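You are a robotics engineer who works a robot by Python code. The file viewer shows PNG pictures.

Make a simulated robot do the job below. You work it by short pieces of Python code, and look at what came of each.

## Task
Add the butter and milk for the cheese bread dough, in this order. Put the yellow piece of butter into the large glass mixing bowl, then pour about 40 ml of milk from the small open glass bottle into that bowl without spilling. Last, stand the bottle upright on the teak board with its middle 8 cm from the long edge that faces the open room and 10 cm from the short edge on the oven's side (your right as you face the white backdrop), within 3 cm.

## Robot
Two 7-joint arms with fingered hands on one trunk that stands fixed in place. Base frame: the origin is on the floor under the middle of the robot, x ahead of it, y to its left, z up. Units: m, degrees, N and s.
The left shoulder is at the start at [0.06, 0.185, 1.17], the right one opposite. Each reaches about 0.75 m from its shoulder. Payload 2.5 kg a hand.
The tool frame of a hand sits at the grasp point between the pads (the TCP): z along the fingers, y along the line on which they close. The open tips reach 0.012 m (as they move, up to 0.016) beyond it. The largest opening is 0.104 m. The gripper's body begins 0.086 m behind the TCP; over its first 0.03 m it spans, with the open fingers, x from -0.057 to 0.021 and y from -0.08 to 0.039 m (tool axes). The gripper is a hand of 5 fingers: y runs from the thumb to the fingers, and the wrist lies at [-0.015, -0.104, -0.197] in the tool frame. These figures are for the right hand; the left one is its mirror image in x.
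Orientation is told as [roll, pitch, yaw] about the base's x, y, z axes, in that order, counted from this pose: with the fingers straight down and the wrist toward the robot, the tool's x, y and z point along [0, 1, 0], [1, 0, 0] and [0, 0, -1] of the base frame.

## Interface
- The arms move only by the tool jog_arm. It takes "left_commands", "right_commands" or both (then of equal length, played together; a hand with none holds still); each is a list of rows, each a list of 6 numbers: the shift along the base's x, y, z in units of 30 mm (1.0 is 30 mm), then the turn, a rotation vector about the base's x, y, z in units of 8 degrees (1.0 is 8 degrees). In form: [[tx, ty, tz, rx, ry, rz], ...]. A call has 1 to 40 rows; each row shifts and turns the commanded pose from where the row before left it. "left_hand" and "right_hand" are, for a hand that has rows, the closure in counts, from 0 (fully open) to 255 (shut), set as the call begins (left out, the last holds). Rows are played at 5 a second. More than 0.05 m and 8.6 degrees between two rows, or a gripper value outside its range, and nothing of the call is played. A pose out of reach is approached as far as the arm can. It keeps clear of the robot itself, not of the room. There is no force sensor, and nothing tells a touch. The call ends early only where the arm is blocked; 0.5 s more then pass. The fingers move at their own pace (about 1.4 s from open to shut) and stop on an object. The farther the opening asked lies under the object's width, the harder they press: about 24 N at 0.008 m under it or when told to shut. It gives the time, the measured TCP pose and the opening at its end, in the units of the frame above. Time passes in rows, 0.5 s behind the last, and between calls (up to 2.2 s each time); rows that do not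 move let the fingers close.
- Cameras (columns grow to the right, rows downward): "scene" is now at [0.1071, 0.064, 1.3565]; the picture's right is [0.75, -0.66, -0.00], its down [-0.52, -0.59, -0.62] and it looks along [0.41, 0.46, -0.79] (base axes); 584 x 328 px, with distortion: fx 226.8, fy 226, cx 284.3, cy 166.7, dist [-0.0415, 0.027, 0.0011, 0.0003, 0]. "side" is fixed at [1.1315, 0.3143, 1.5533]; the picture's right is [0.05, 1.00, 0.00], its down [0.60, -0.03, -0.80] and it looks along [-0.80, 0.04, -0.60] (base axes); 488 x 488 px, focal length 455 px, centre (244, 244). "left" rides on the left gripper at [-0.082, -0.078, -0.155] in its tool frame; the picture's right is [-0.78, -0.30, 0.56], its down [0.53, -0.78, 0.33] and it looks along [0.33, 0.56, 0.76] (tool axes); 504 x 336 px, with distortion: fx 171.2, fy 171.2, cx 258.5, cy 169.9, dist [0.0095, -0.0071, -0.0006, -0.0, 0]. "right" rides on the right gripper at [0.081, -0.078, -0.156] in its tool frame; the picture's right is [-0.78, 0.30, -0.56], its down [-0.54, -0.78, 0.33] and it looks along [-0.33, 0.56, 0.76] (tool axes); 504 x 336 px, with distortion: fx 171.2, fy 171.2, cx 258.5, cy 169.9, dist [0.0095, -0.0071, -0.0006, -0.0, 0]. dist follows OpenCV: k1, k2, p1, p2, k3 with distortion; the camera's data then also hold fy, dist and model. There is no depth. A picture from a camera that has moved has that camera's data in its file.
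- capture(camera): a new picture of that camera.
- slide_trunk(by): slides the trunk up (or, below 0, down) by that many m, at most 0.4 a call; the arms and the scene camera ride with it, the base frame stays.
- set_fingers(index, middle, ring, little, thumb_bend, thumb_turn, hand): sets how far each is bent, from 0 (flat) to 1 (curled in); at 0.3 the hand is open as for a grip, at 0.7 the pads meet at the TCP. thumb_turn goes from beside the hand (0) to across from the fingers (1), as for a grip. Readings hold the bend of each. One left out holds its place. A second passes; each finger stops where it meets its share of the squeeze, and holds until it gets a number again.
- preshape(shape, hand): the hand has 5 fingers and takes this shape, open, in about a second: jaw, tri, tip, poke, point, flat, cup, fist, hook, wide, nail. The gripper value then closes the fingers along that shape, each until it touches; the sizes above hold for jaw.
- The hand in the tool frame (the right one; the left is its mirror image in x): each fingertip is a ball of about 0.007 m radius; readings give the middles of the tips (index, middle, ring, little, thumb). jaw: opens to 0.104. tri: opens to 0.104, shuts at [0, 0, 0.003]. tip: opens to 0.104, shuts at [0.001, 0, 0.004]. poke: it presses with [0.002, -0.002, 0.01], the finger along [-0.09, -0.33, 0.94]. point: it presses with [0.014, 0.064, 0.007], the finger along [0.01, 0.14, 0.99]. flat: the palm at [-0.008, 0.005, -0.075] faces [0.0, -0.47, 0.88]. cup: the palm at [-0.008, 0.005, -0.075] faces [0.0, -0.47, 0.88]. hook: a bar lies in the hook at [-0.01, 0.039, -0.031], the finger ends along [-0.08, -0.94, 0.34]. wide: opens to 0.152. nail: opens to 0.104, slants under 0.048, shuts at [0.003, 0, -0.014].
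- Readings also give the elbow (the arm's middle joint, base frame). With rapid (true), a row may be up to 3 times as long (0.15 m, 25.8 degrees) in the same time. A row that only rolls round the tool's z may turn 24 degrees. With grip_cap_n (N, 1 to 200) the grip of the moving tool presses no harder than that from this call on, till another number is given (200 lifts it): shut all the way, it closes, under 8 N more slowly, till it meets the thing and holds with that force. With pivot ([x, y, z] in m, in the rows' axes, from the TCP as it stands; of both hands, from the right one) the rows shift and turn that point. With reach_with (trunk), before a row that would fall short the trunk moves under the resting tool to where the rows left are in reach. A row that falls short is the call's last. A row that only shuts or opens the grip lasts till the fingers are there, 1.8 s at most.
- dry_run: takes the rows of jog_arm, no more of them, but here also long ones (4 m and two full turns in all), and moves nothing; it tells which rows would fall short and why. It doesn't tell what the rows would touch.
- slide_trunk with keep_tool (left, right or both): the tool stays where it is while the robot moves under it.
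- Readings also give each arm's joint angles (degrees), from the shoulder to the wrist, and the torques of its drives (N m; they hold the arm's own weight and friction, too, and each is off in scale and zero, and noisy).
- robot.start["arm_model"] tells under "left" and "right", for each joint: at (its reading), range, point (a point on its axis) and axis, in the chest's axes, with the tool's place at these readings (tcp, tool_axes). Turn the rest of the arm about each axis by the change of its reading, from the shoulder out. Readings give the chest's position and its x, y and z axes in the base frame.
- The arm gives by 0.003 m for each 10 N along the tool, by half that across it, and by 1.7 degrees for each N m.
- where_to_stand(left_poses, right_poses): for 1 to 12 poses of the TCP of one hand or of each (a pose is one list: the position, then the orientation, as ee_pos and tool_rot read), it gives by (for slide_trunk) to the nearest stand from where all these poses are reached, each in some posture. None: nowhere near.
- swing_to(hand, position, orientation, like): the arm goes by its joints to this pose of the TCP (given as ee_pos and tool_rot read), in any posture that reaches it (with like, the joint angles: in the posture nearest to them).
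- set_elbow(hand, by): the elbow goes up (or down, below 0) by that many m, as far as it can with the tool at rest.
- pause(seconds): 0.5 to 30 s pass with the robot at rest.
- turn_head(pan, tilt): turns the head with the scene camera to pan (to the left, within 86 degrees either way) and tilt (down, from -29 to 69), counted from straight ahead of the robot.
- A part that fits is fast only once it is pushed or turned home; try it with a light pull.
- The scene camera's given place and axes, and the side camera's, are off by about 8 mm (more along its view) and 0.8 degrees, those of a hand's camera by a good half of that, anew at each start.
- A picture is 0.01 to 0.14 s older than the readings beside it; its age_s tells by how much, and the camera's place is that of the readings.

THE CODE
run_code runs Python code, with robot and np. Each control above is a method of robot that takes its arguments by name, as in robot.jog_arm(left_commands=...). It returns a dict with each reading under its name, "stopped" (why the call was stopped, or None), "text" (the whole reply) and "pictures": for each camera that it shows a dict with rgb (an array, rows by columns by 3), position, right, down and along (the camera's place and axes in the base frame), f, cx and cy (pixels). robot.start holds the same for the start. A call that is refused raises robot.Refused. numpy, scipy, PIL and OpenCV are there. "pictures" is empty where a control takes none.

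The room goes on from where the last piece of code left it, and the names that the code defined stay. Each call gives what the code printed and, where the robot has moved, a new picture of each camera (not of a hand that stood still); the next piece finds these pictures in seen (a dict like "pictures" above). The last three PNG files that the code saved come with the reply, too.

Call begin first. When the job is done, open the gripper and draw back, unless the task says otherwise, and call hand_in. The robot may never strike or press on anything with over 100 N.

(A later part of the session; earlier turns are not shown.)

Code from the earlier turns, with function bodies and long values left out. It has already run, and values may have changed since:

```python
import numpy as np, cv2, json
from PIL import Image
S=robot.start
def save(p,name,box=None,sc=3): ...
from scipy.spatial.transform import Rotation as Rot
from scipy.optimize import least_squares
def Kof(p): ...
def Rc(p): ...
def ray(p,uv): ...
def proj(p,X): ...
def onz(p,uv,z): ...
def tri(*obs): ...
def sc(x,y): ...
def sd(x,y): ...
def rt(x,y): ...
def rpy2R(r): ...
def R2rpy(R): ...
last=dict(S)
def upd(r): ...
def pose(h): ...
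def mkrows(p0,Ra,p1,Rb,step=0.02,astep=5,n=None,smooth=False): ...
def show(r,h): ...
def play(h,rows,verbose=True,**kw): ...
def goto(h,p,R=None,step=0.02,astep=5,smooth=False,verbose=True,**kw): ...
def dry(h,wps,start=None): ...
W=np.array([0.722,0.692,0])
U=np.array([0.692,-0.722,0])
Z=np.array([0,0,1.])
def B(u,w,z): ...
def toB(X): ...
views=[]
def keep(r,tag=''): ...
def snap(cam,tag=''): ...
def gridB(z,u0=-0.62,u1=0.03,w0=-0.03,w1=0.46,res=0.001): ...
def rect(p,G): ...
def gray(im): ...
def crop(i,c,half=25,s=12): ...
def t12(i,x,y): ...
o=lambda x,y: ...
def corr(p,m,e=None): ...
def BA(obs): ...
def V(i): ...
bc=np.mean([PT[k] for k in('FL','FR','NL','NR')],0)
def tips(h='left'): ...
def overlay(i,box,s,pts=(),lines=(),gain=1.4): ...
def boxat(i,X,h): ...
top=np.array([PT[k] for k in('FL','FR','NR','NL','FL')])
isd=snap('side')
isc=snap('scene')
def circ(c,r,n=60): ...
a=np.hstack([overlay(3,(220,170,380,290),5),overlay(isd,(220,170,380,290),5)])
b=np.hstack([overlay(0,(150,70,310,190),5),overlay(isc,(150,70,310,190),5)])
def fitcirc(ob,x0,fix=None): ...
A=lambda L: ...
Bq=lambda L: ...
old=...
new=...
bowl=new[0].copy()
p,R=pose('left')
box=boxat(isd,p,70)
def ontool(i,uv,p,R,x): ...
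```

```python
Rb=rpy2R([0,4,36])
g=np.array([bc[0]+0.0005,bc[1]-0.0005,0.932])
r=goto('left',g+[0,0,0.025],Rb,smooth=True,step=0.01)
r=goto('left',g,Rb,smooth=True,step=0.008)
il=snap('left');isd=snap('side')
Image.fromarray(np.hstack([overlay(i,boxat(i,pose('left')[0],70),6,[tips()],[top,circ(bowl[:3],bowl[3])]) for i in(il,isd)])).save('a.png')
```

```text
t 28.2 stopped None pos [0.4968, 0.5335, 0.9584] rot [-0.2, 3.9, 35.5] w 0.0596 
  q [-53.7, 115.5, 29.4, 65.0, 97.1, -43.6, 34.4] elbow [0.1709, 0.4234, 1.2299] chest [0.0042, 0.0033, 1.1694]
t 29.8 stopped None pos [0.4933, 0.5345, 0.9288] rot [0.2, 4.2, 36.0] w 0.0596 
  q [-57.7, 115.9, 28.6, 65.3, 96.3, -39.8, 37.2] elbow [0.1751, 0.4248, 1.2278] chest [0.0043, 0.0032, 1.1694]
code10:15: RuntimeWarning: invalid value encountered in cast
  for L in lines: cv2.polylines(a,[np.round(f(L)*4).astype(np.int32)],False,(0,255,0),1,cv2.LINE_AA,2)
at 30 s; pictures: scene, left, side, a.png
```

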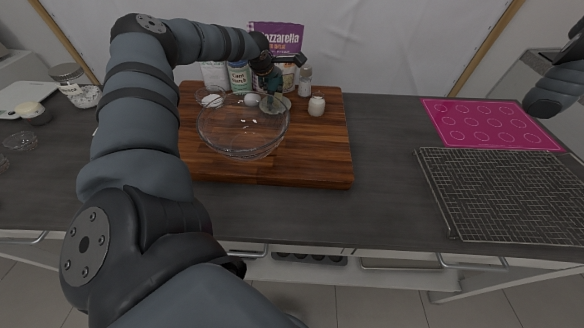

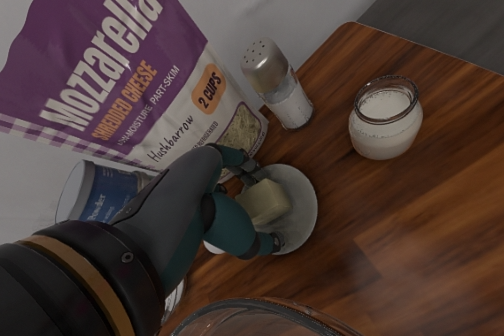

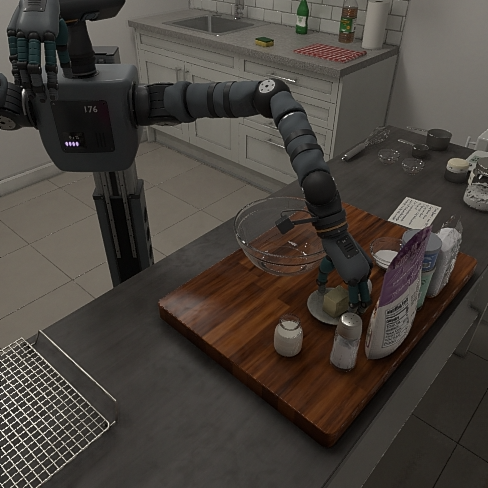

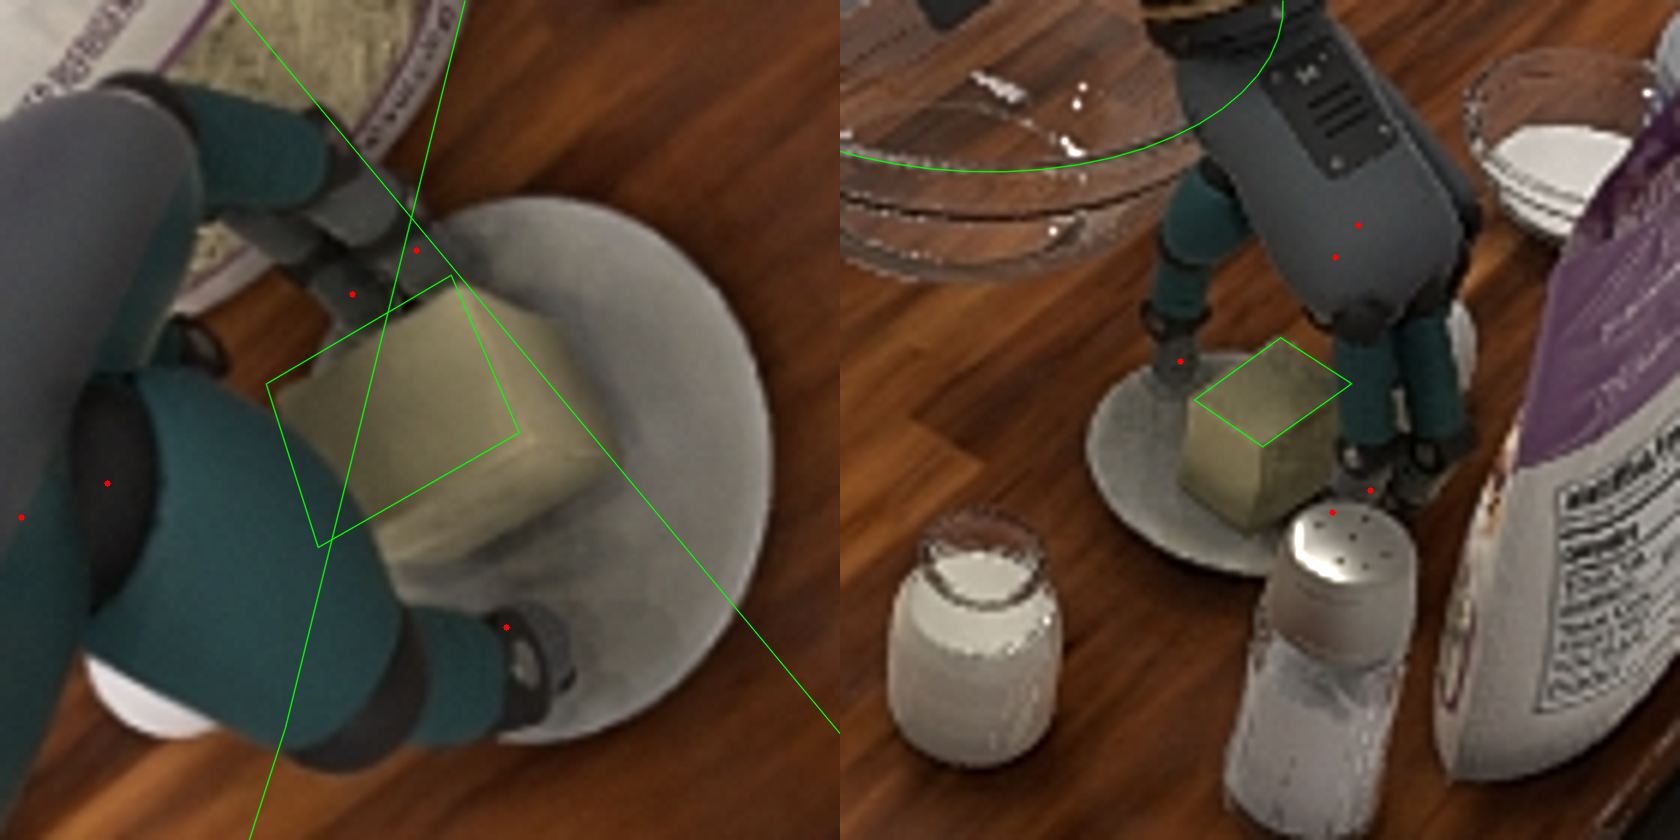

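```python
cmd={'left':pose('left'),'right':pose('right')}
def go(h,p,R=None,step=0.02,astep=5,smooth=True,verbose=True,n=None,**kw):
    p0,Ra=cmd[h]
    if R is None: R=Ra
    r=play(h,mkrows(p0,Ra,p,R,step,astep,n=n,smooth=smooth),verbose,**kw)
    cmd[h]=(np.array(p,float),R)
    pm,Rm=pose(h); e=pm-p; er=Rot.from_matrix(Rm@R.T).as_rotvec(degrees=True)
    if verbose: print('  err',e,er)
    if r['stopped']: cmd[h]=(pm,Rm)
    return r
def grip(h,c,n=2,**kw):
    r=upd(robot.jog_arm(**{h+'_commands':[[0]*6]*n,h+'_hand':c},**kw)); print(r['stopped'],r[h+'_grip_width'],r[h+'_bend'],r[h+'_fingertips']); return r
r=go('left',cmd['left'][0]+[0.0012,-0.0018,0.001],n=2)
r=grip('left',255,4,grip_cap_n=9)
r=go('left',cmd['left'][0]+[0,0,0.03],step=0.008)
il=snap('left');isd=snap('side')
Image.fromarray(np.hstack([overlay(i,boxat(i,pose('left')[0],70),6,[tips()]) for i in(il,isd)])).save('a.png')
```

```text
t 30.5 stopped None pos [0.4952, 0.5336, 0.9305] rot [0.3, 4.1, 36.1] w 0.0596 
  q [-57.8, 116.3, 28.8, 65.0, 96.6, -40.0, 37.2] elbow [0.1797, 0.4229, 1.2225] chest [0.0043, 0.0032, 1.1694]
  err [0.0007 0.0009 0.0007] [ 0.1395 -0.0222  0.0928]
None 0.0241 [0.63, 0.62, 0.97, 0.98, 0.56, 1.0] [[-0.0085, 0.016, 0.0036], [0.0093, 0.0172, 0.0038], [0.025, -0.0063, -0.0577], [0.0357, -0.0078, -0.0636], [-0.0004, -0.0255, 0.0027]]
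t 34.4 stopped None pos [0.4959, 0.533, 0.9632] rot [0.3, 4.1, 36.1] w 0.0198 
  q [-52.6, 115.9, 28.9, 65.5, 96.5, -44.8, 35.5] elbow [0.1687, 0.4239, 1.2303] chest [0.0043, 0.0033, 1.1694]
  err [0.0014 0.0003 0.0034] [ 0.1395 -0.0222  0.0928]
at 34 s; pictures: scene, left, side, a.png
```

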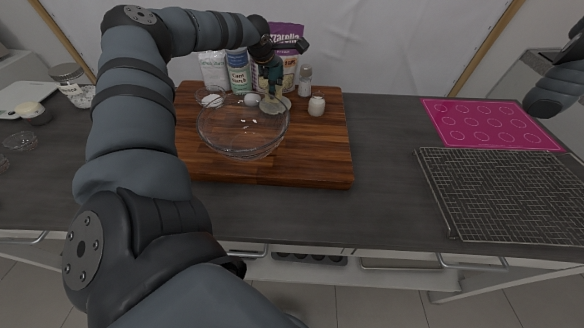

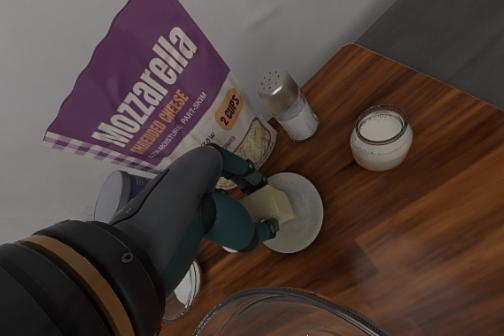

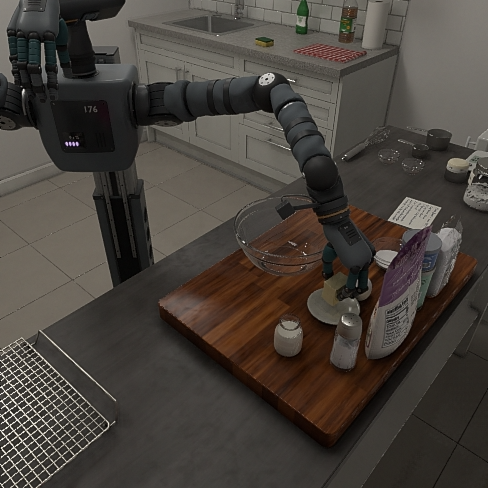

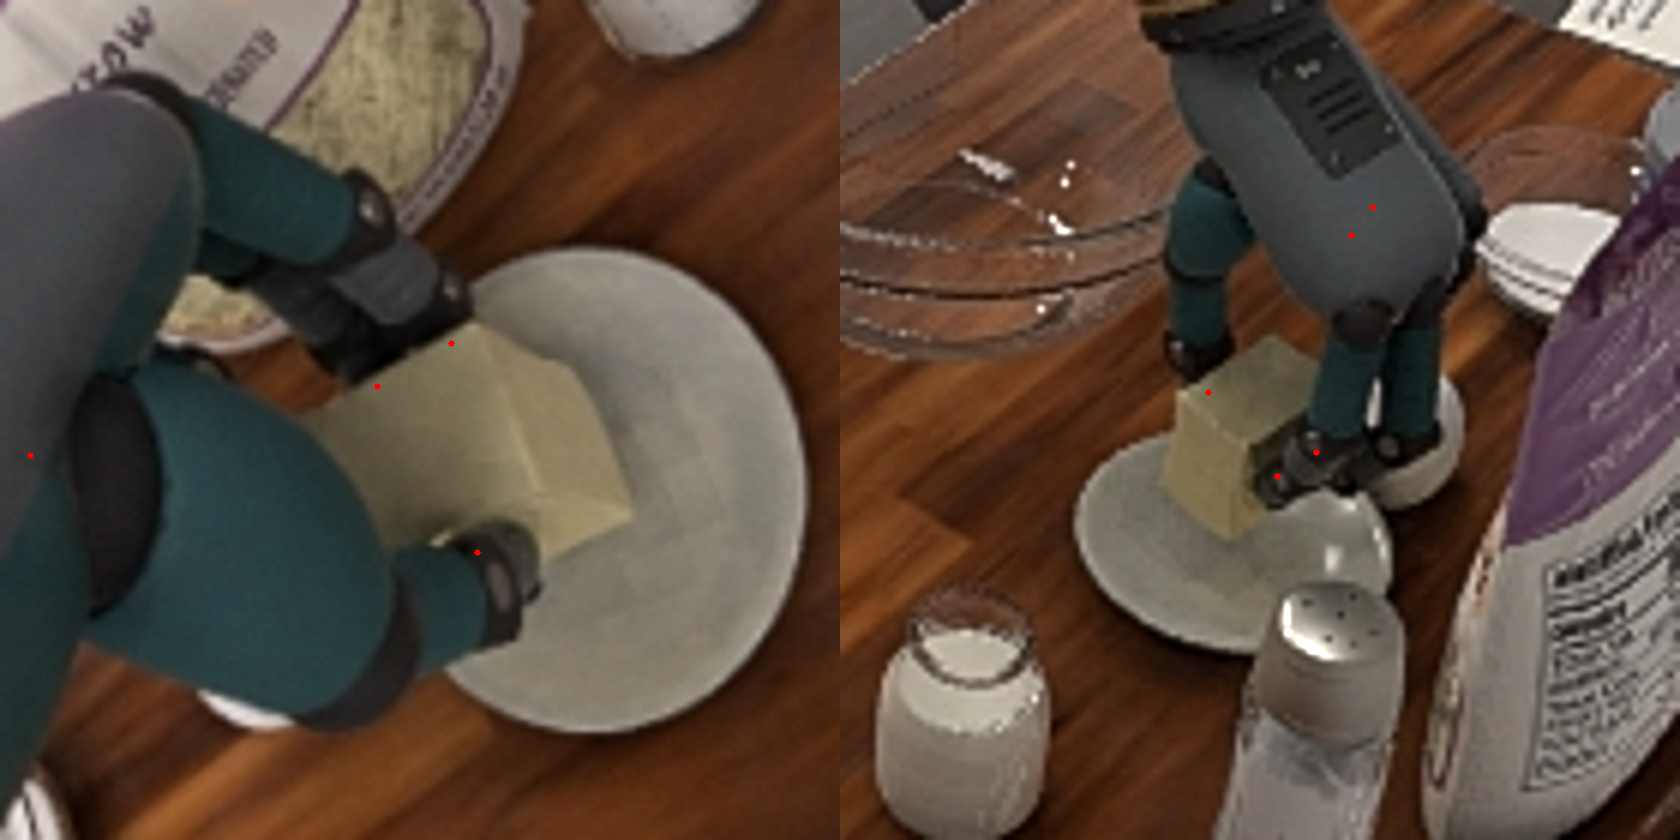

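```python
r=go('left',[0.497,0.535,1.055],step=0.02,grip_cap_n=3)
print(r['left_bend'],r['left_fingertips'])
r=go('left',[bowl[0],bowl[1],1.05],rpy2R([0,4,36]),step=0.028)
print(r['left_bend'],r['left_fingertips'])
il=snap('left');isd=snap('side')
Image.fromarray(np.hstack([overlay(il,boxat(il,pose('left')[0],120),3.5,[tips(),circ(bowl[:3],bowl[3],40)]),overlay(isd,boxat(isd,bowl[:3],84),5,[tips(),circ(bowl[:3],bowl[3],40)])])).save('a.png')
```

```text
t 36.4 stopped None pos [0.4978, 0.5336, 1.0573] rot [0.3, 4.1, 36.1] w 0.0167 
  q [-42.4, 119.0, 31.7, 59.8, 100.4, -58.8, 27.7] elbow [0.1673, 0.4162, 1.2582] chest [0.0042, 0.0032, 1.1694]
  err [ 0.0008 -0.0014  0.0023] [ 0.1395 -0.0222  0.0928]
[0.64, 0.64, 0.99, 1.0, 0.59, 1.0] [[-0.0083, 0.0134, 0.0053], [0.0079, 0.0144, 0.0053], [0.0248, -0.0063, -0.0605], [0.0382, -0.007, -0.0673], [-0.0004, -0.0239, 0.0034]]
t 38.9 stopped None pos [0.3296, 0.4486, 1.0525] rot [-0.1, 3.9, 36.3] w 0.0168 
  q [-8.6, 68.2, 48.1, 119.3, 59.4, -109.6, 38.4] elbow [0.0583, 0.4411, 1.0847] chest [0.0026, 0.0028, 1.1708]
  err [ 0.0008 -0.0021  0.0025] [-0.0216 -0.1396  0.3069]
[0.64, 0.64, 0.99, 1.0, 0.59, 1.0] [[-0.0083, 0.0134, 0.0053], [0.0079, 0.0144, 0.0053], [0.0248, -0.0063, -0.0605], [0.0374, -0.008, -0.0665], [-0.0004, -0.0239, 0.0034]]
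at 39 s; pictures: scene, left, side, a.png
```

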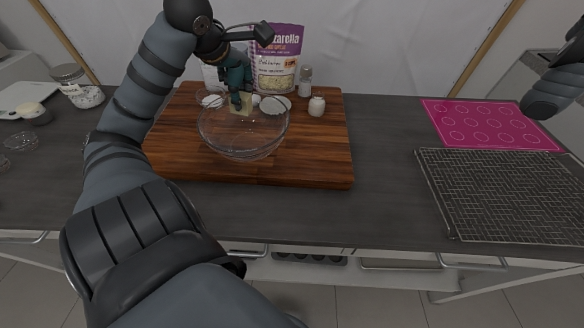

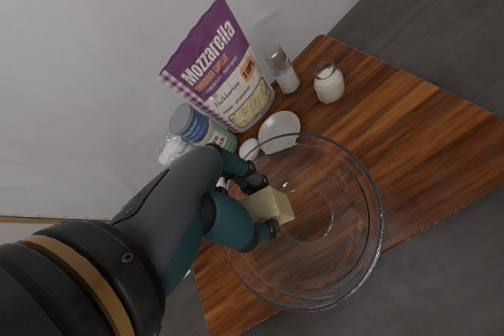

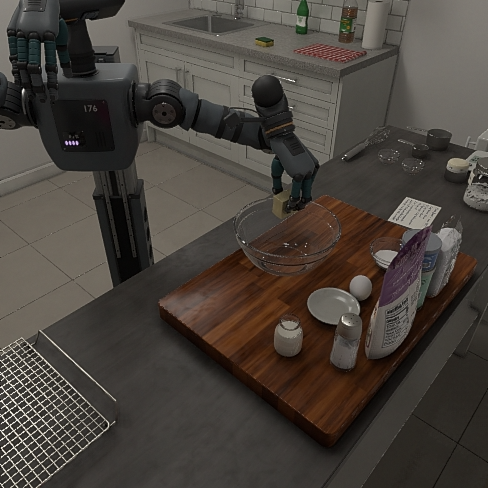

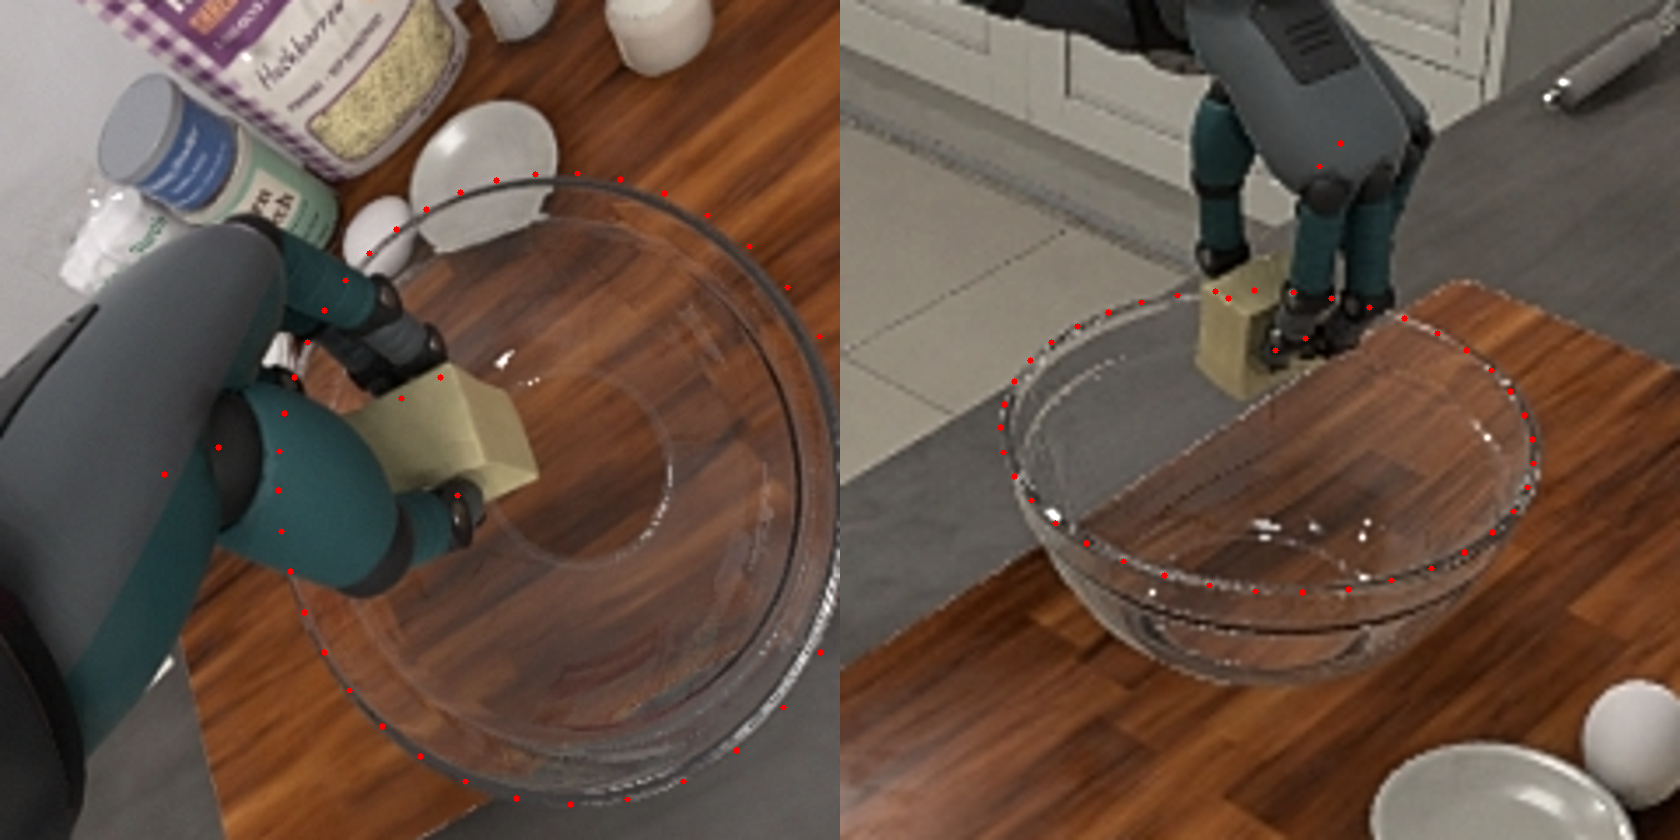

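```python
r=upd(robot.set_elbow(hand='left',by=0.08)); show(r,'left')
pb=np.r_[bowl[:2],0]-U*0.014+W*0.008
r=go('left',pb+Z*0.97,step=0.02)
r=go('left',pb+Z*0.933,step=0.01)
print(r['left_bend'],r['left_fingertips'])
il=snap('left');isd=snap('side')
Image.fromarray(np.hstack([overlay(il,boxat(il,pose('left')[0],120),3.5,[tips()]),overlay(isd,boxat(isd,bowl[:3],84),5,[tips()])])).save('a.png')
```

```text
t 40.9 stopped None pos [0.3296, 0.448, 1.0535] rot [-0.3, 3.9, 36.3] w 0.0168 
  q [-63.8, 75.3, 88.8, 119.6, 70.8, -92.1, 46.5] elbow [0.018, 0.4507, 1.1508] chest [0.0026, 0.0036, 1.1741]
t 42.6 stopped None pos [0.3254, 0.4656, 0.972] rot [-0.3, 3.9, 36.3] w 0.0168 
  q [-51.0, 66.3, 64.3, 120.1, 59.4, -82.2, 43.2] elbow [-0.0068, 0.4399, 1.1081] chest [0.0021, 0.003, 1.1718]
  err [ 0.0005 -0.0007  0.002 ] [-0.1827 -0.2573  0.3207]
t 44.1 stopped None pos [0.3249, 0.4646, 0.9363] rot [-0.3, 3.9, 36.3] w 0.0168 
  q [-47.5, 63.2, 55.4, 120.1, 54.0, -78.2, 43.5] elbow [-0.0113, 0.4327, 1.0889] chest [0.0019, 0.0035, 1.1709]
  err [-0.     -0.0017  0.0033] [-0.1827 -0.2573  0.3207]
[0.64, 0.64, 0.99, 1.0, 0.59, 1.0] [[-0.0083, 0.0134, 0.0053], [0.0079, 0.0144, 0.0053], [0.0248, -0.0063, -0.0605], [0.0374, -0.008, -0.0665], [-0.0004, -0.0239, 0.0034]]
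at 44 s; pictures: scene, left, side, a.png
```

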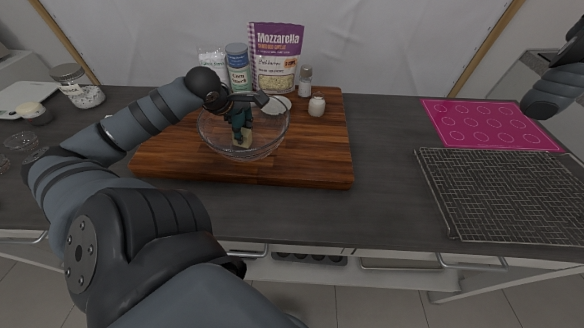

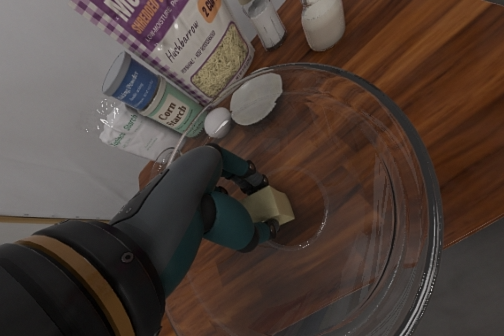

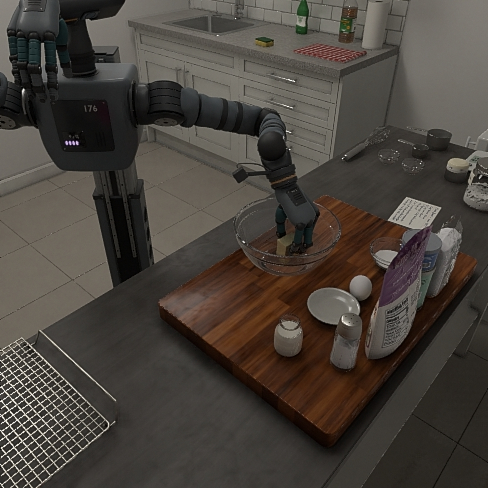

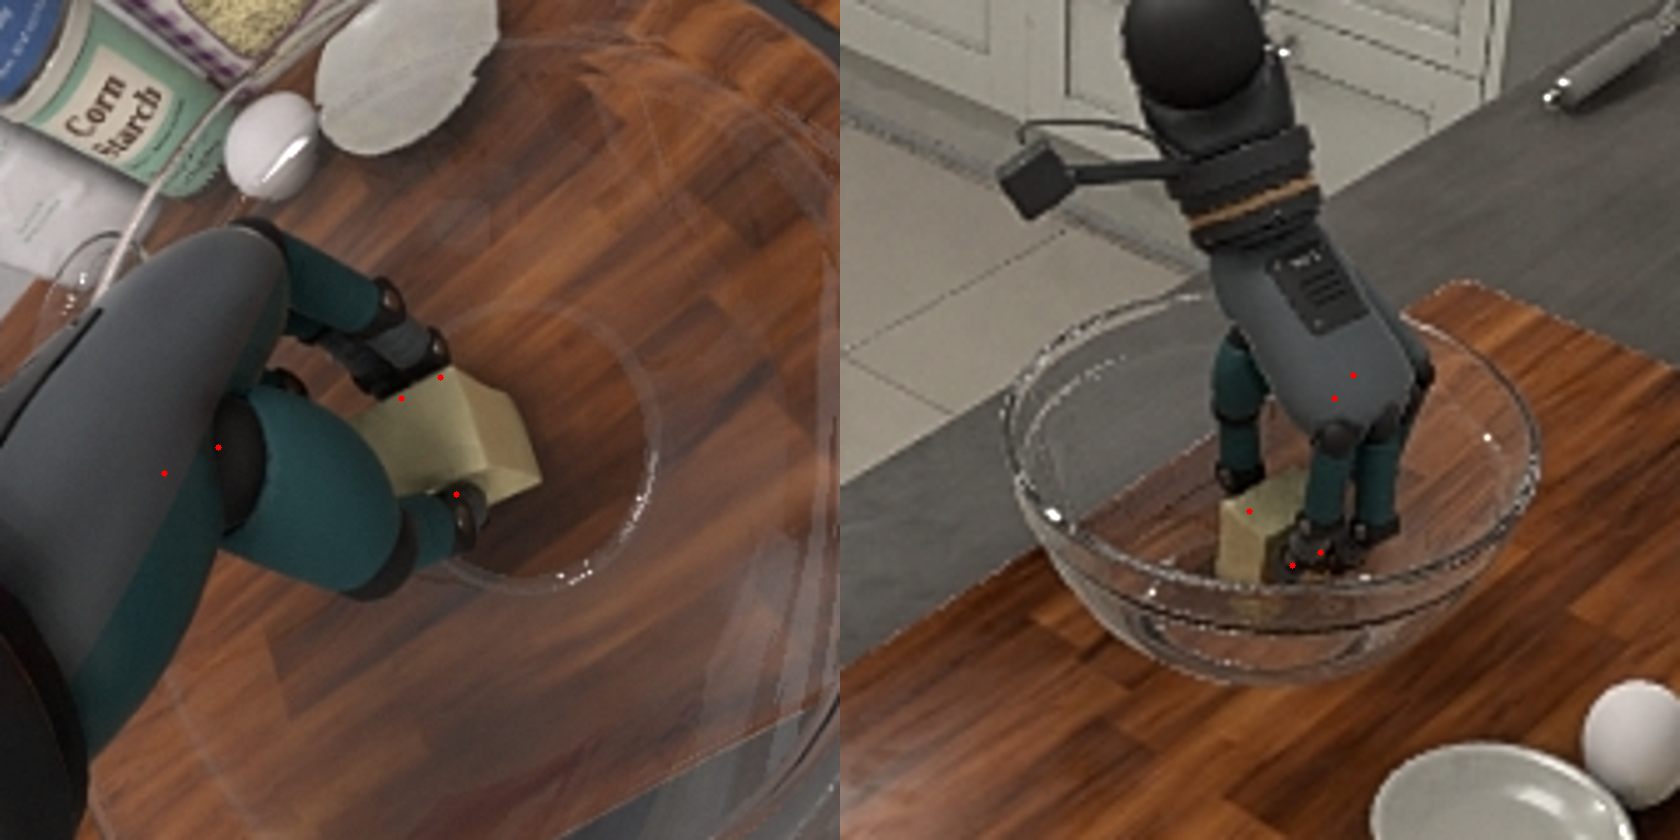

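```python
r=grip('left',110,5)
r=go('left',cmd['left'][0]+Z*0.03,step=0.01)
r=go('left',pb+Z*1.07,step=0.025)
il=snap('left');isd=snap('side')
Image.fromarray(np.hstack([overlay(il,boxat(il,bowl[:3],120),3.5,[tips()]),overlay(isd,boxat(isd,bowl[:3],84),5,[tips()])])).save('a.png')
```

```text
None 0.0579 [0.47, 0.47, 0.95, 0.96, 0.5, 1.0] [[-0.0077, 0.0367, 0.0038], [0.0083, 0.0366, 0.0043], [0.0255, -0.0076, -0.055], [0.0371, -0.0078, -0.0618], [-0.0005, -0.0368, 0.002]]
t 47.4 stopped None pos [0.3241, 0.4656, 0.966] rot [-0.3, 3.9, 36.3] w 0.0579 
  q [-45.6, 64.7, 60.0, 120.3, 57.5, -83.8, 42.1] elbow [-0.0035, 0.4399, 1.0928] chest [0.002, 0.0034, 1.1709]
  err [-0.0008 -0.0007  0.003 ] [-0.1827 -0.2573  0.3207]
t 49.1 stopped None pos [0.3249, 0.4662, 1.0727] rot [-0.1, 3.9, 36.2] w 0.0579 
  q [-36.8, 75.3, 72.3, 115.1, 68.3, -101.8, 39.3] elbow [0.0344, 0.4535, 1.1278] chest [0.0021, 0.0035, 1.1709]
  err [-0.     -0.0001  0.0027] [-0.0217 -0.1396  0.2069]
at 49 s; pictures: scene, left, side, a.png
```

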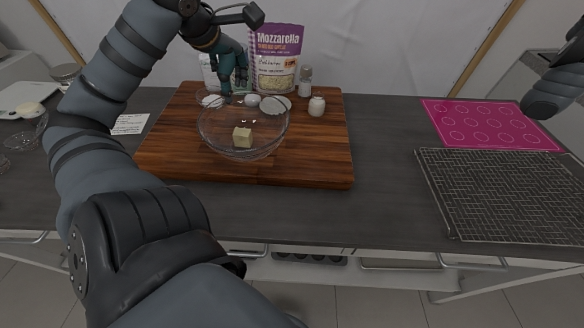

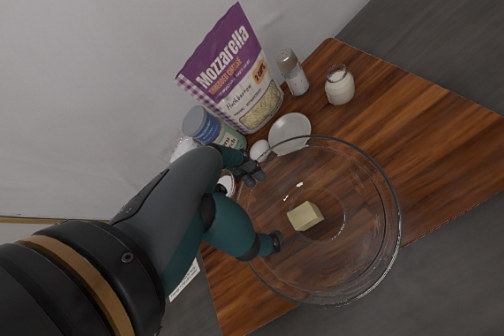

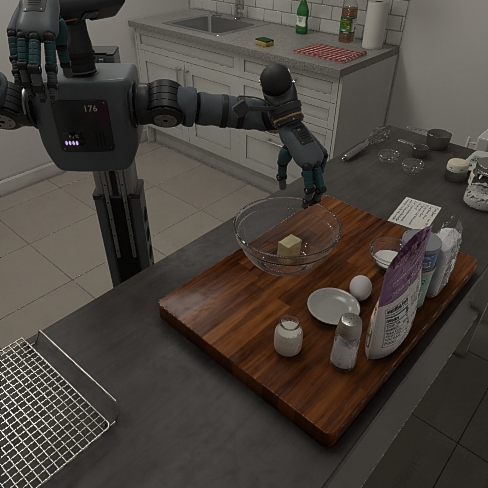

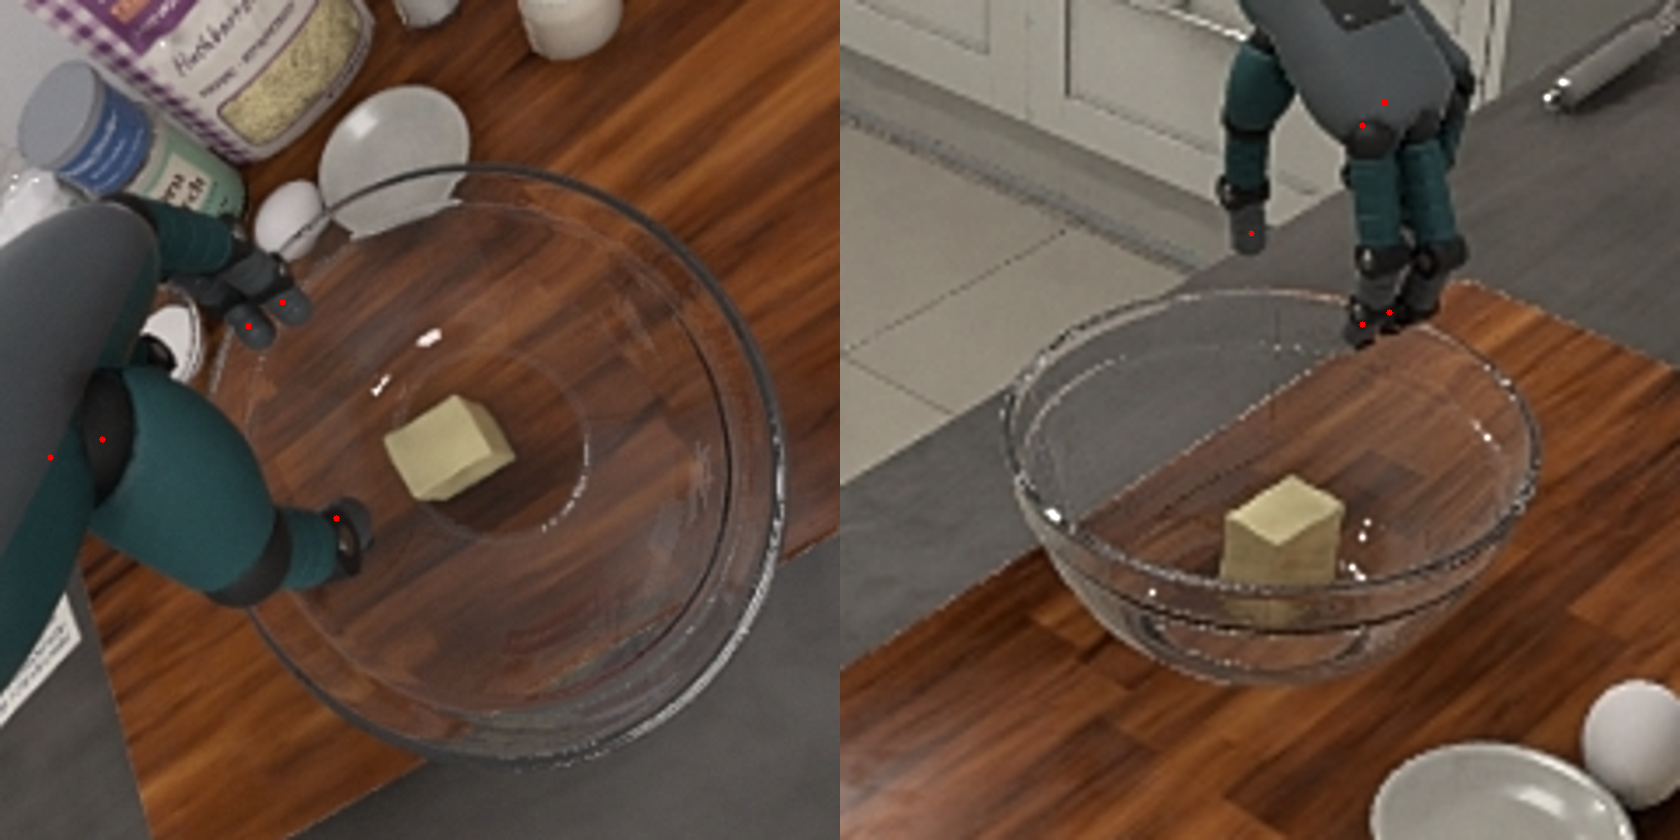

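```python
print([(j,views[j]['cam']) for j in range(14,len(views))])
b0=np.array([0.578,0.428,0.93])
tl=[];bb={}
for i,hh in [(18,50),(15,50),(20,50),(24,50),(11,30),(3,30)]:
    bb[i]=(boxat(i,b0,hh),600/(2*hh)); tl.append(overlay(i,bb[i][0],bb[i][1],gain=1.5))
Image.fromarray(np.vstack([np.hstack(tl[:3]),np.hstack(tl[3:])])).save('a.png'); print(bb)
```

```text
[(14, 'side'), (15, 'left'), (16, 'side'), (17, 'scene'), (18, 'left'), (19, 'side'), (20, 'left'), (21, 'side'), (22, 'left'), (23, 'side'), (24, 'left'), (25, 'side'), (26, 'left'), (27, 'side')]
{18: ((329, 69, 429, 169), 6.0), 15: ((330, 96, 430, 196), 6.0), 20: ((327, 88, 427, 188), 6.0), 24: ((271, -37, 371, 63), 6.0), 11: ((290, 125, 350, 185), 10.0), 3: ((258, 303, 318, 363), 10.0)}
at 49 s; pictures: a.png
```

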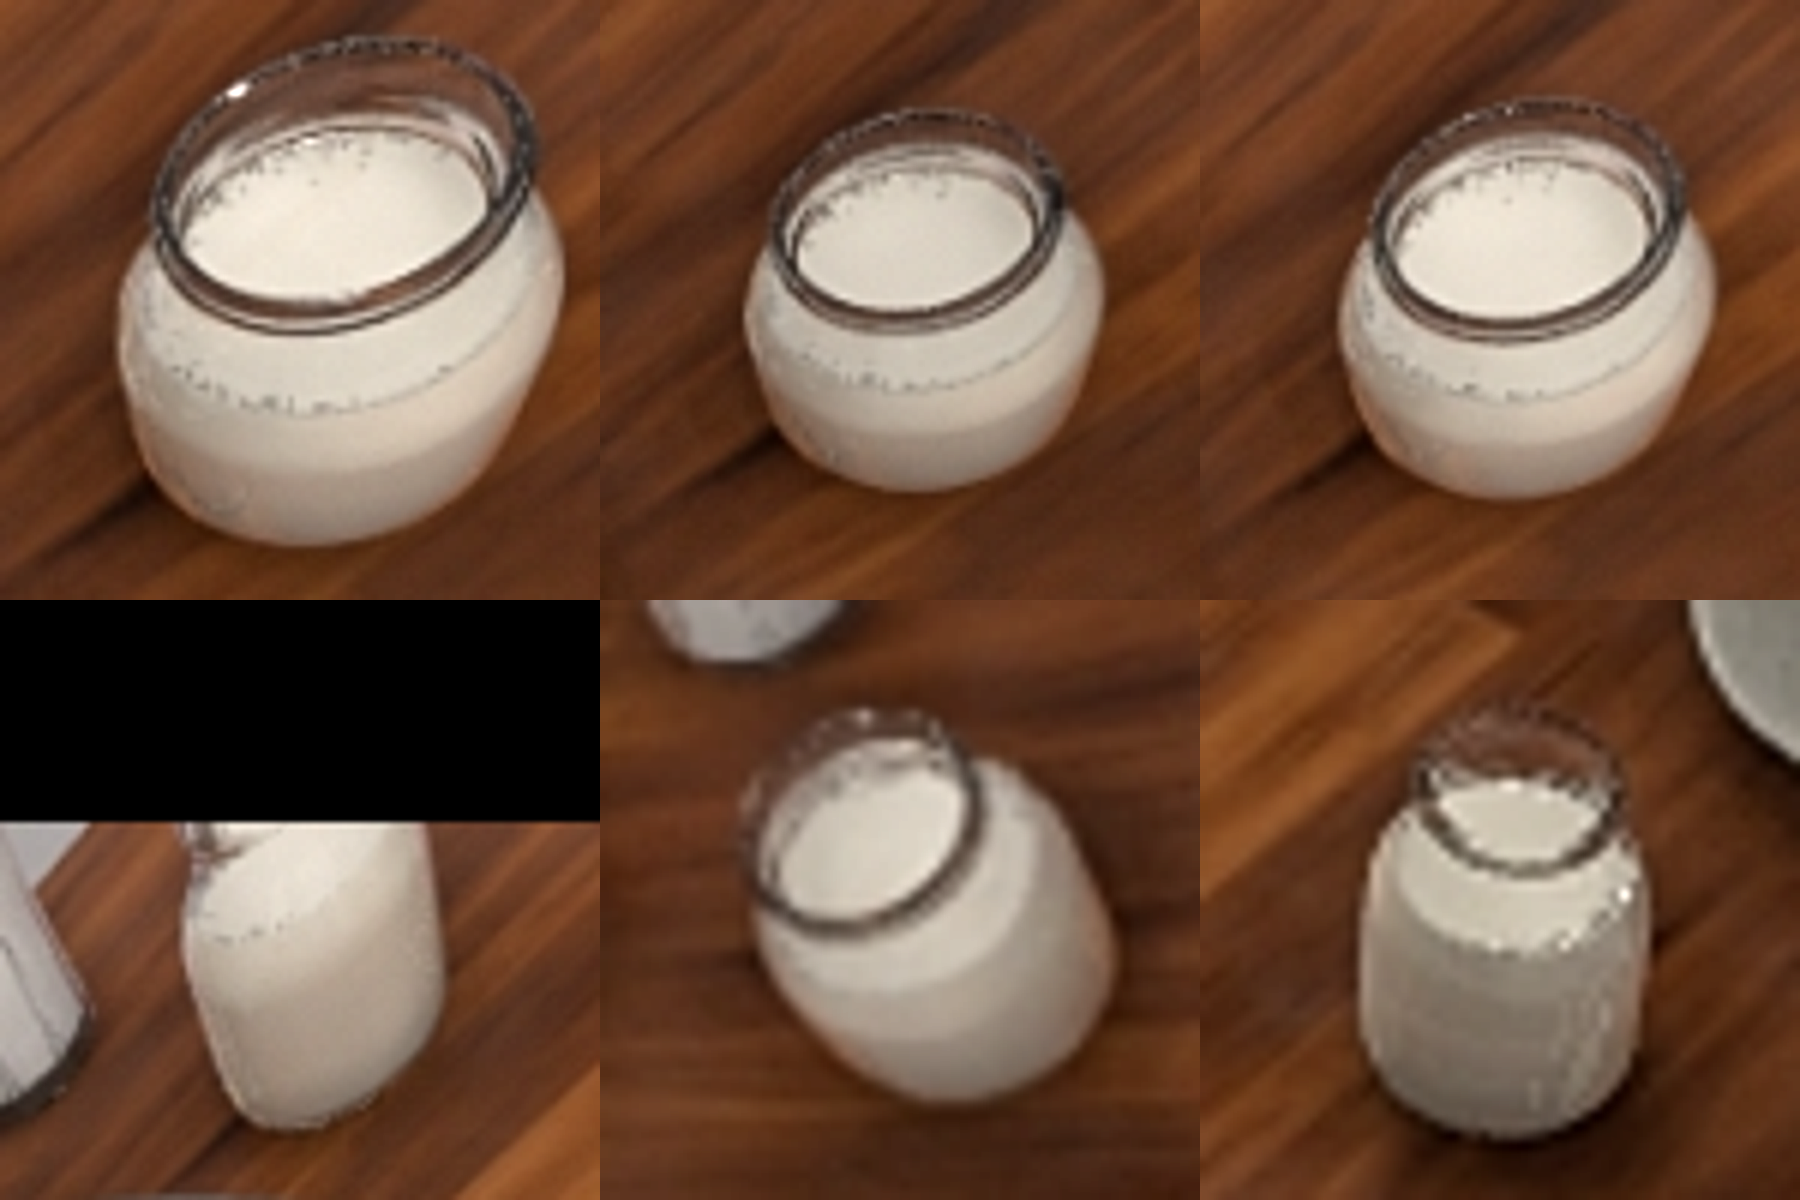

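```python
def tb(i,L): (x0,y0,_,_),s=bb[i]; return [(x0+(x%600)/s-.5,y0+(y%600)/s-.5) for x,y in L]
rim=[(18,tb(18,[(152,215),(185,135),(270,62),(380,35),(480,58),(538,150),(505,230),(410,305),(290,333),(185,292)])),
(15,tb(15,[(771,240),(800,170),(870,120),(940,108),(1020,135),(1062,205),(1030,275),(950,322),(880,333),(800,300)])),
(20,tb(20,[(1372,245),(1400,170),(1480,110),(1560,97),(1640,125),(1685,200),(1655,275),(1580,328),(1500,342),(1410,312)])),
(11,tb(11,[(742,840),(775,755),(870,707),(955,735),(985,810),(940,895),(840,942),(765,912)])),
(3,tb(3,[(1413,785),(1440,722),(1520,698),(1595,728),(1622,790),(1590,855),(1520,878),(1445,852)]))]
x,sd_=fitcirc(rim,[.578,.428,.965,.017]); print('rim',x,sd_); rimfit=x
x,sd_=fitcirc([rim[k] for k in range(4)],[.578,.428,.965,.017]); print('rim hand cam only',x,sd_)
surf=[(18,tb(18,[(145,335),(200,392),(290,415),(400,398),(490,340)])),(15,tb(15,[(785,340),(850,382),(930,390),(1020,360),(1070,300)])),(20,tb(20,[(1370,330),(1430,385),(1520,402),(1620,372),(1680,310)])),(24,tb(24,[(205,925),(240,940),(300,925),(370,875)])),(11,tb(11,[(810,975),(890,990),(985,940),(1035,850)])),(3,tb(3,[(1400,880),(1440,932),(1515,955),(1590,930)]))]
x,sd_=fitcirc(surf,[.578,.428,.95,.02]); print('surf',x,sd_)
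bot=[(18,tb(18,[(175,505),(230,536),(310,547),(400,528),(460,490)])),(15,tb(15,[(830,468),(920,492),(1010,468)])),(20,tb(20,[(1420,470),(1510,499),(1610,470)])),(24,tb(24,[(235,1118),(285,1130),(360,1105),(425,1045)])),(11,tb(11,[(890,1085),(960,1103),(1050,1070),(1105,1005)])),(3,tb(3,[(1400,1095),(1500,1138),(1600,1100)]))]
x,sd_=fitcirc(bot,[.578,.428,.90,.022]); print('bottom',x,sd_)
def raydist(i,uv,c):
    o,v=ray(V(i),uv); n=np.cross(v,Z); n/=np.linalg.norm(n); d=(np.r_[c[:2],0]-o)@n
    t=((c[:2]-o[:2])@v[:2])/(v[:2]@v[:2]); return round(d,4),round(o[2]+t*v[2],4)
for i,L in [(18,[(118,350),(130,420),(563,290),(535,370)]),(24,[(186,975),(205,1050),(432,850),(442,960)]),(3,[(1360,950),(1362,1020),(1652,940),(1645,1020)]),(11,[(1075,870),(1110,930),(775,975)])]:
    print(i,[raydist(i,uv,rimfit) for uv in tb(i,L)])
```

```text
rim [0.5778 0.4274 0.9612 0.0189] 0.001047419577426866
rim hand cam only [0.5773 0.4272 0.9621 0.0185] 0.0007854757840194354
surf [0.5775 0.4273 0.9397 0.0201] 0.0010232855551918728
bottom [0.578  0.4283 0.8969 0.0245] 0.0010225797940974256
18 [(np.float64(0.0245), np.float64(0.935)), (np.float64(0.0253), np.float64(0.9106)), (np.float64(-0.0254), np.float64(0.942)), (np.float64(-0.0261), np.float64(0.9217))]
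24 [(np.float64(0.0274), np.float64(0.9325)), (np.float64(0.0289), np.float64(0.9145)), (np.float64(-0.024), np.float64(0.9265)), (np.float64(-0.0229), np.float64(0.903))]
3 [(np.float64(0.0252), np.float64(0.9152)), (np.float64(0.0239), np.float64(0.8961)), (np.float64(-0.0269), np.float64(0.9272)), (np.float64(-0.0275), np.float64(0.9058))]
11 [(np.float64(-0.0239), np.float64(0.9191)), (np.float64(-0.0245), np.float64(0.8926)), (np.float64(0.0238), np.float64(0.9448))]
at 49 s; pictures: none, as the robot has not moved
```

```python
AM=S['arm_model']
def FK(h,q,chest):
    m=AM[h]; R=np.eye(3); t=np.zeros(3); pts=[]
    for k in range(7):
        a=np.array(m['axis'][k]);a=a/np.linalg.norm(a); p=np.array(m['point'][k])
        pts.append(R@p+t+chest)
        Rk=Rot.from_rotvec(a*np.radians(q[k]-m['at'][k])).as_matrix()
        t=t+R@(p-Rk@p); R=R@Rk
    return R@np.array(m['tcp'])+t+chest,R@np.array(m['tool_axes']).T,np.array(pts)
p,R,pts=FK('left',last['left_joint angles'],np.array(last['chest position'])); print(p,R2rpy(R),pts[3],last['left_ee_pos'],last['left_elbow'])
def IK(h,p,R,chest,q0,wq=0.02):
    rg=np.array(AM[h]['range']); mid=rg.mean(1); half=(rg[:,1]-rg[:,0])/2
    def f(q):
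        pp,RR,_=FK(h,q,chest)
        return np.r_[(pp-p)*1000,Rot.from_matrix(RR@R.T).as_rotvec(degrees=True)*3,((q-mid)/half)**3*0.5,(q-q0)*wq*0.1]
    s=least_squares(f,np.clip(q0,rg[:,0]+1,rg[:,1]-1),bounds=(rg[:,0],rg[:,1])); return s.x,np.linalg.norm(s.fun[:6])
def Rg(psi,phi):
    # left hand, approach azimuth psi, pitched phi below horizontal, y to the left
    ps,ph=np.radians([psi,phi]); z=np.array([np.cos(ps)*np.cos(ph),np.sin(ps)*np.cos(ph),-np.sin(ph)]); y=np.array([-np.sin(ps),np.cos(ps),0])
    return np.array([np.cross(y,z),y,z]).T
bt=np.array([0.5777,0.4275,0.928]); tgt=B(-0.10,0.08,0.928); print(tgt)
q0=np.array(last['left_joint angles'])
for dz in [0,0.1]:
    ch=np.array([0.003,0.003,1.17+dz]); print('dz',dz)
    for nm,p,Rr in [('grasp%d'%ps,bt,Rg(ps,45)) for ps in(-40,-20,0,20)]+[('pour%d_%d'%(ps,ph),np.r_[bowl[:2],1.0]-0.03*np.array([np.cos(np.radians(ps)),np.sin(np.radians(ps)),0]),Rg(ps,ph)) for ps in (-80,-55,-30) for ph in (45,125)]+[('place%d'%ps,tgt,Rg(ps,45)) for ps in(-40,-20,0,20,40)]:
        q,e=IK('left',p,Rr,ch,q0); pts=FK('left',q,ch)[2]
        print(nm,np.round(q),round(e,1),'elbow',pts[3].round(2),'wrist',pts[5].round(2))
```

```text
[0.3222 0.4649 1.0766] [-0.156   3.4512 36.2115] [0.0347 0.4524 1.128 ] [0.3249, 0.4662, 1.0727] [0.0344, 0.4535, 1.1278]
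[0.4326 0.3076 0.928 ]
dz 0
grasp-40 [ 25.  37.  13.  76.  41. -56.  45.] 0.0 elbow [0.17 0.35 0.99] wrist [0.4  0.44 1.06]
grasp-20 [ 23.  28.  12.  87.  10. -62.  73.] 0.0 elbow [0.17 0.32 0.96] wrist [0.4  0.38 1.06]
grasp0 [ 28.  18.  10.  87. -18. -71.  92.] 0.0 elbow [0.2  0.27 0.95] wrist [0.43 0.32 1.06]
grasp20 [ 37.  10.   8.  77. -41. -79. 109.] 0.0 elbow [0.24 0.23 0.97] wrist [0.47 0.28 1.06]
pour-80_45 [-22.  61.  57.  73. 106. -90.  -8.] 0.0 elbow [0.03 0.43 1.06] wrist [0.19 0.61 1.13]
pour-80_125 [-30.  62.  46. 132.  35. -92.   8.] 0.0 elbow [0.02 0.43 1.06] wrist [0.24 0.36 1.17]
pour-55_45 [-27.  42.  71. 101.  87. -82.  19.] 0.0 elbow [-0.02  0.38  1.  ] wrist [0.14 0.54 1.13]
pour-55_125 [ -29.   81.   33.  128.   37. -107.   45.] 0.0 elbow [0.06 0.45 1.14] wrist [0.28 0.33 1.17]
pour-30_45 [-27.  29.  72. 126.  63. -79.  47.] 0.0 elbow [-0.04  0.33  0.96] wrist [0.12 0.45 1.13]
pour-30_125 [-23. 122.   3. 117.  72. -92.  87.] 0.0 elbow [0.13 0.41 1.3 ] wrist [0.34 0.32 1.17]
place-40 [-14.  30.  23. 129.  29. -65.  69.] 0.0 elbow [0.02 0.33 0.94] wrist [0.25 0.32 1.06]
place-20 [-66. 103.  31. 135.   8. -73. 172.] 0.4 elbow [0.13 0.45 1.18] wrist [0.26 0.26 1.06]
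place0 [ -0.   6.   1. 132. -32. -89.  94.] 0.0 elbow [0.08 0.22 0.9 ] wrist [0.28 0.2  1.06]
place20 [  8.  -4.  -4. 122. -55. -98. 105.] 0.0 elbow [0.12 0.17 0.91] wrist [0.33 0.16 1.06]
place40 [  19.  -11.   -3.  106.  -71. -106.  117.] 0.0 elbow [0.16 0.13 0.93] wrist [0.38 0.13 1.06]
dz 0.1
grasp-40 [ 24.  28.  18.  60.  43. -42.  27.] 0.0 elbow [0.17 0.32 1.06] wrist [0.4  0.44 1.06]
grasp-20 [ 20.  21.  16.  73.   6. -43.  68.] 0.0 elbow [0.16 0.29 1.04] wrist [0.4  0.38 1.06]
grasp0 [ 23.  15.  10.  73. -25. -53. 101.] 0.0 elbow [0.18 0.26 1.04] wrist [0.43 0.32 1.06]
grasp20 [ 32.  10.   6.  61. -44. -66. 125.] 0.0 elbow [0.22 0.23 1.06] wrist [0.47 0.28 1.06]
pour-80_45 [-16.  53.  46.  64. 103. -85. -22.] 0.0 elbow [0.03 0.41 1.12] wrist [0.19 0.61 1.13]
pour-80_125 [-26.  45.  30. 127.  15. -79.   3.] 0.0 elbow [-0.01  0.38  1.1 ] wrist [0.24 0.36 1.17]
pour-55_45 [-23.  32.  62.  94.  83. -75.   4.] 0.0 elbow [-0.02  0.35  1.07] wrist [0.14 0.54 1.13]
pour-55_125 [-29. 101.  -2. 123.  35. -83.  77.] 0.0 elbow [0.1  0.45 1.31] wrist [0.28 0.33 1.17]
pour-30_45 [-24.  15.  64. 118.  58. -66.  30.] 0.0 elbow [-0.04  0.27  1.03] wrist [0.12 0.45 1.13]
pour-30_125 [-49. 122.  10. 112.  63. -84. 100.] 0.0 elbow [0.18 0.41 1.35] wrist [0.34 0.32 1.17]
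place-40 [-18.  19.  19. 115.  25. -46.  57.] 0.0 elbow [0.   0.28 1.02] wrist [0.25 0.32 1.06]
place-20 [-17.  14.   9. 120. -11. -54.  91.] 0.0 elbow [0.   0.25 1.01] wrist [0.26 0.26 1.06]
place0 [-10.   9.  -2. 117. -35. -71. 113.] 0.0 elbow [0.03 0.23 1.  ] wrist [0.28 0.2  1.06]
place20 [ -0.   1.  -7. 108. -52. -87. 125.] 0.0 elbow [0.08 0.19 1.  ] wrist [0.33 0.16 1.06]
place40 [ 11.  -7.  -4.  93. -63. -99. 137.] 0.0 elbow [0.13 0.15 1.01] wrist [0.38 0.13 1.06]
at 49 s; pictures: none, as the robot has not moved
```

```python
r=upd(robot.slide_trunk(by=0.1)); show(r,'left')
def sync(h):
    cmd[h]=pose(h)
sync('left'); sync('right')
dback=np.r_[old[0][:2]-bowl[:2],0]; dback/=np.linalg.norm(dback)
yawb=np.degrees(np.arctan2(-dback[1],-dback[0])); print(yawb)
Rr=rpy2R([0,-10,yawb])
pr=np.r_[bowl[:2],0]+dback*0.110+Z*0.988
dry('left',[(pr+Z*0.08,Rr),(pr,Rr),(pr+dback*0.033,Rr)])
```

```text
t 50.9 stopped None pos [0.3241, 0.465, 1.1706] rot [-0.3, 3.9, 36.3] w 0.0579 
  q [-39.2, 75.6, 74.3, 115.0, 68.9, -101.4, 39.5] elbow [0.036, 0.4497, 1.2308] chest [0.0032, 0.0025, 1.2684]
-52.39859191130833
every row is in reach
left fingertips at the last pose, as now bent (base frame): [[0.259, 0.531, 0.993], [0.271, 0.54, 0.993], [0.252, 0.593, 1.043], [0.26, 0.602, 1.05], [0.22, 0.594, 0.982]]
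at 51 s; pictures: scene, right, left, side
```

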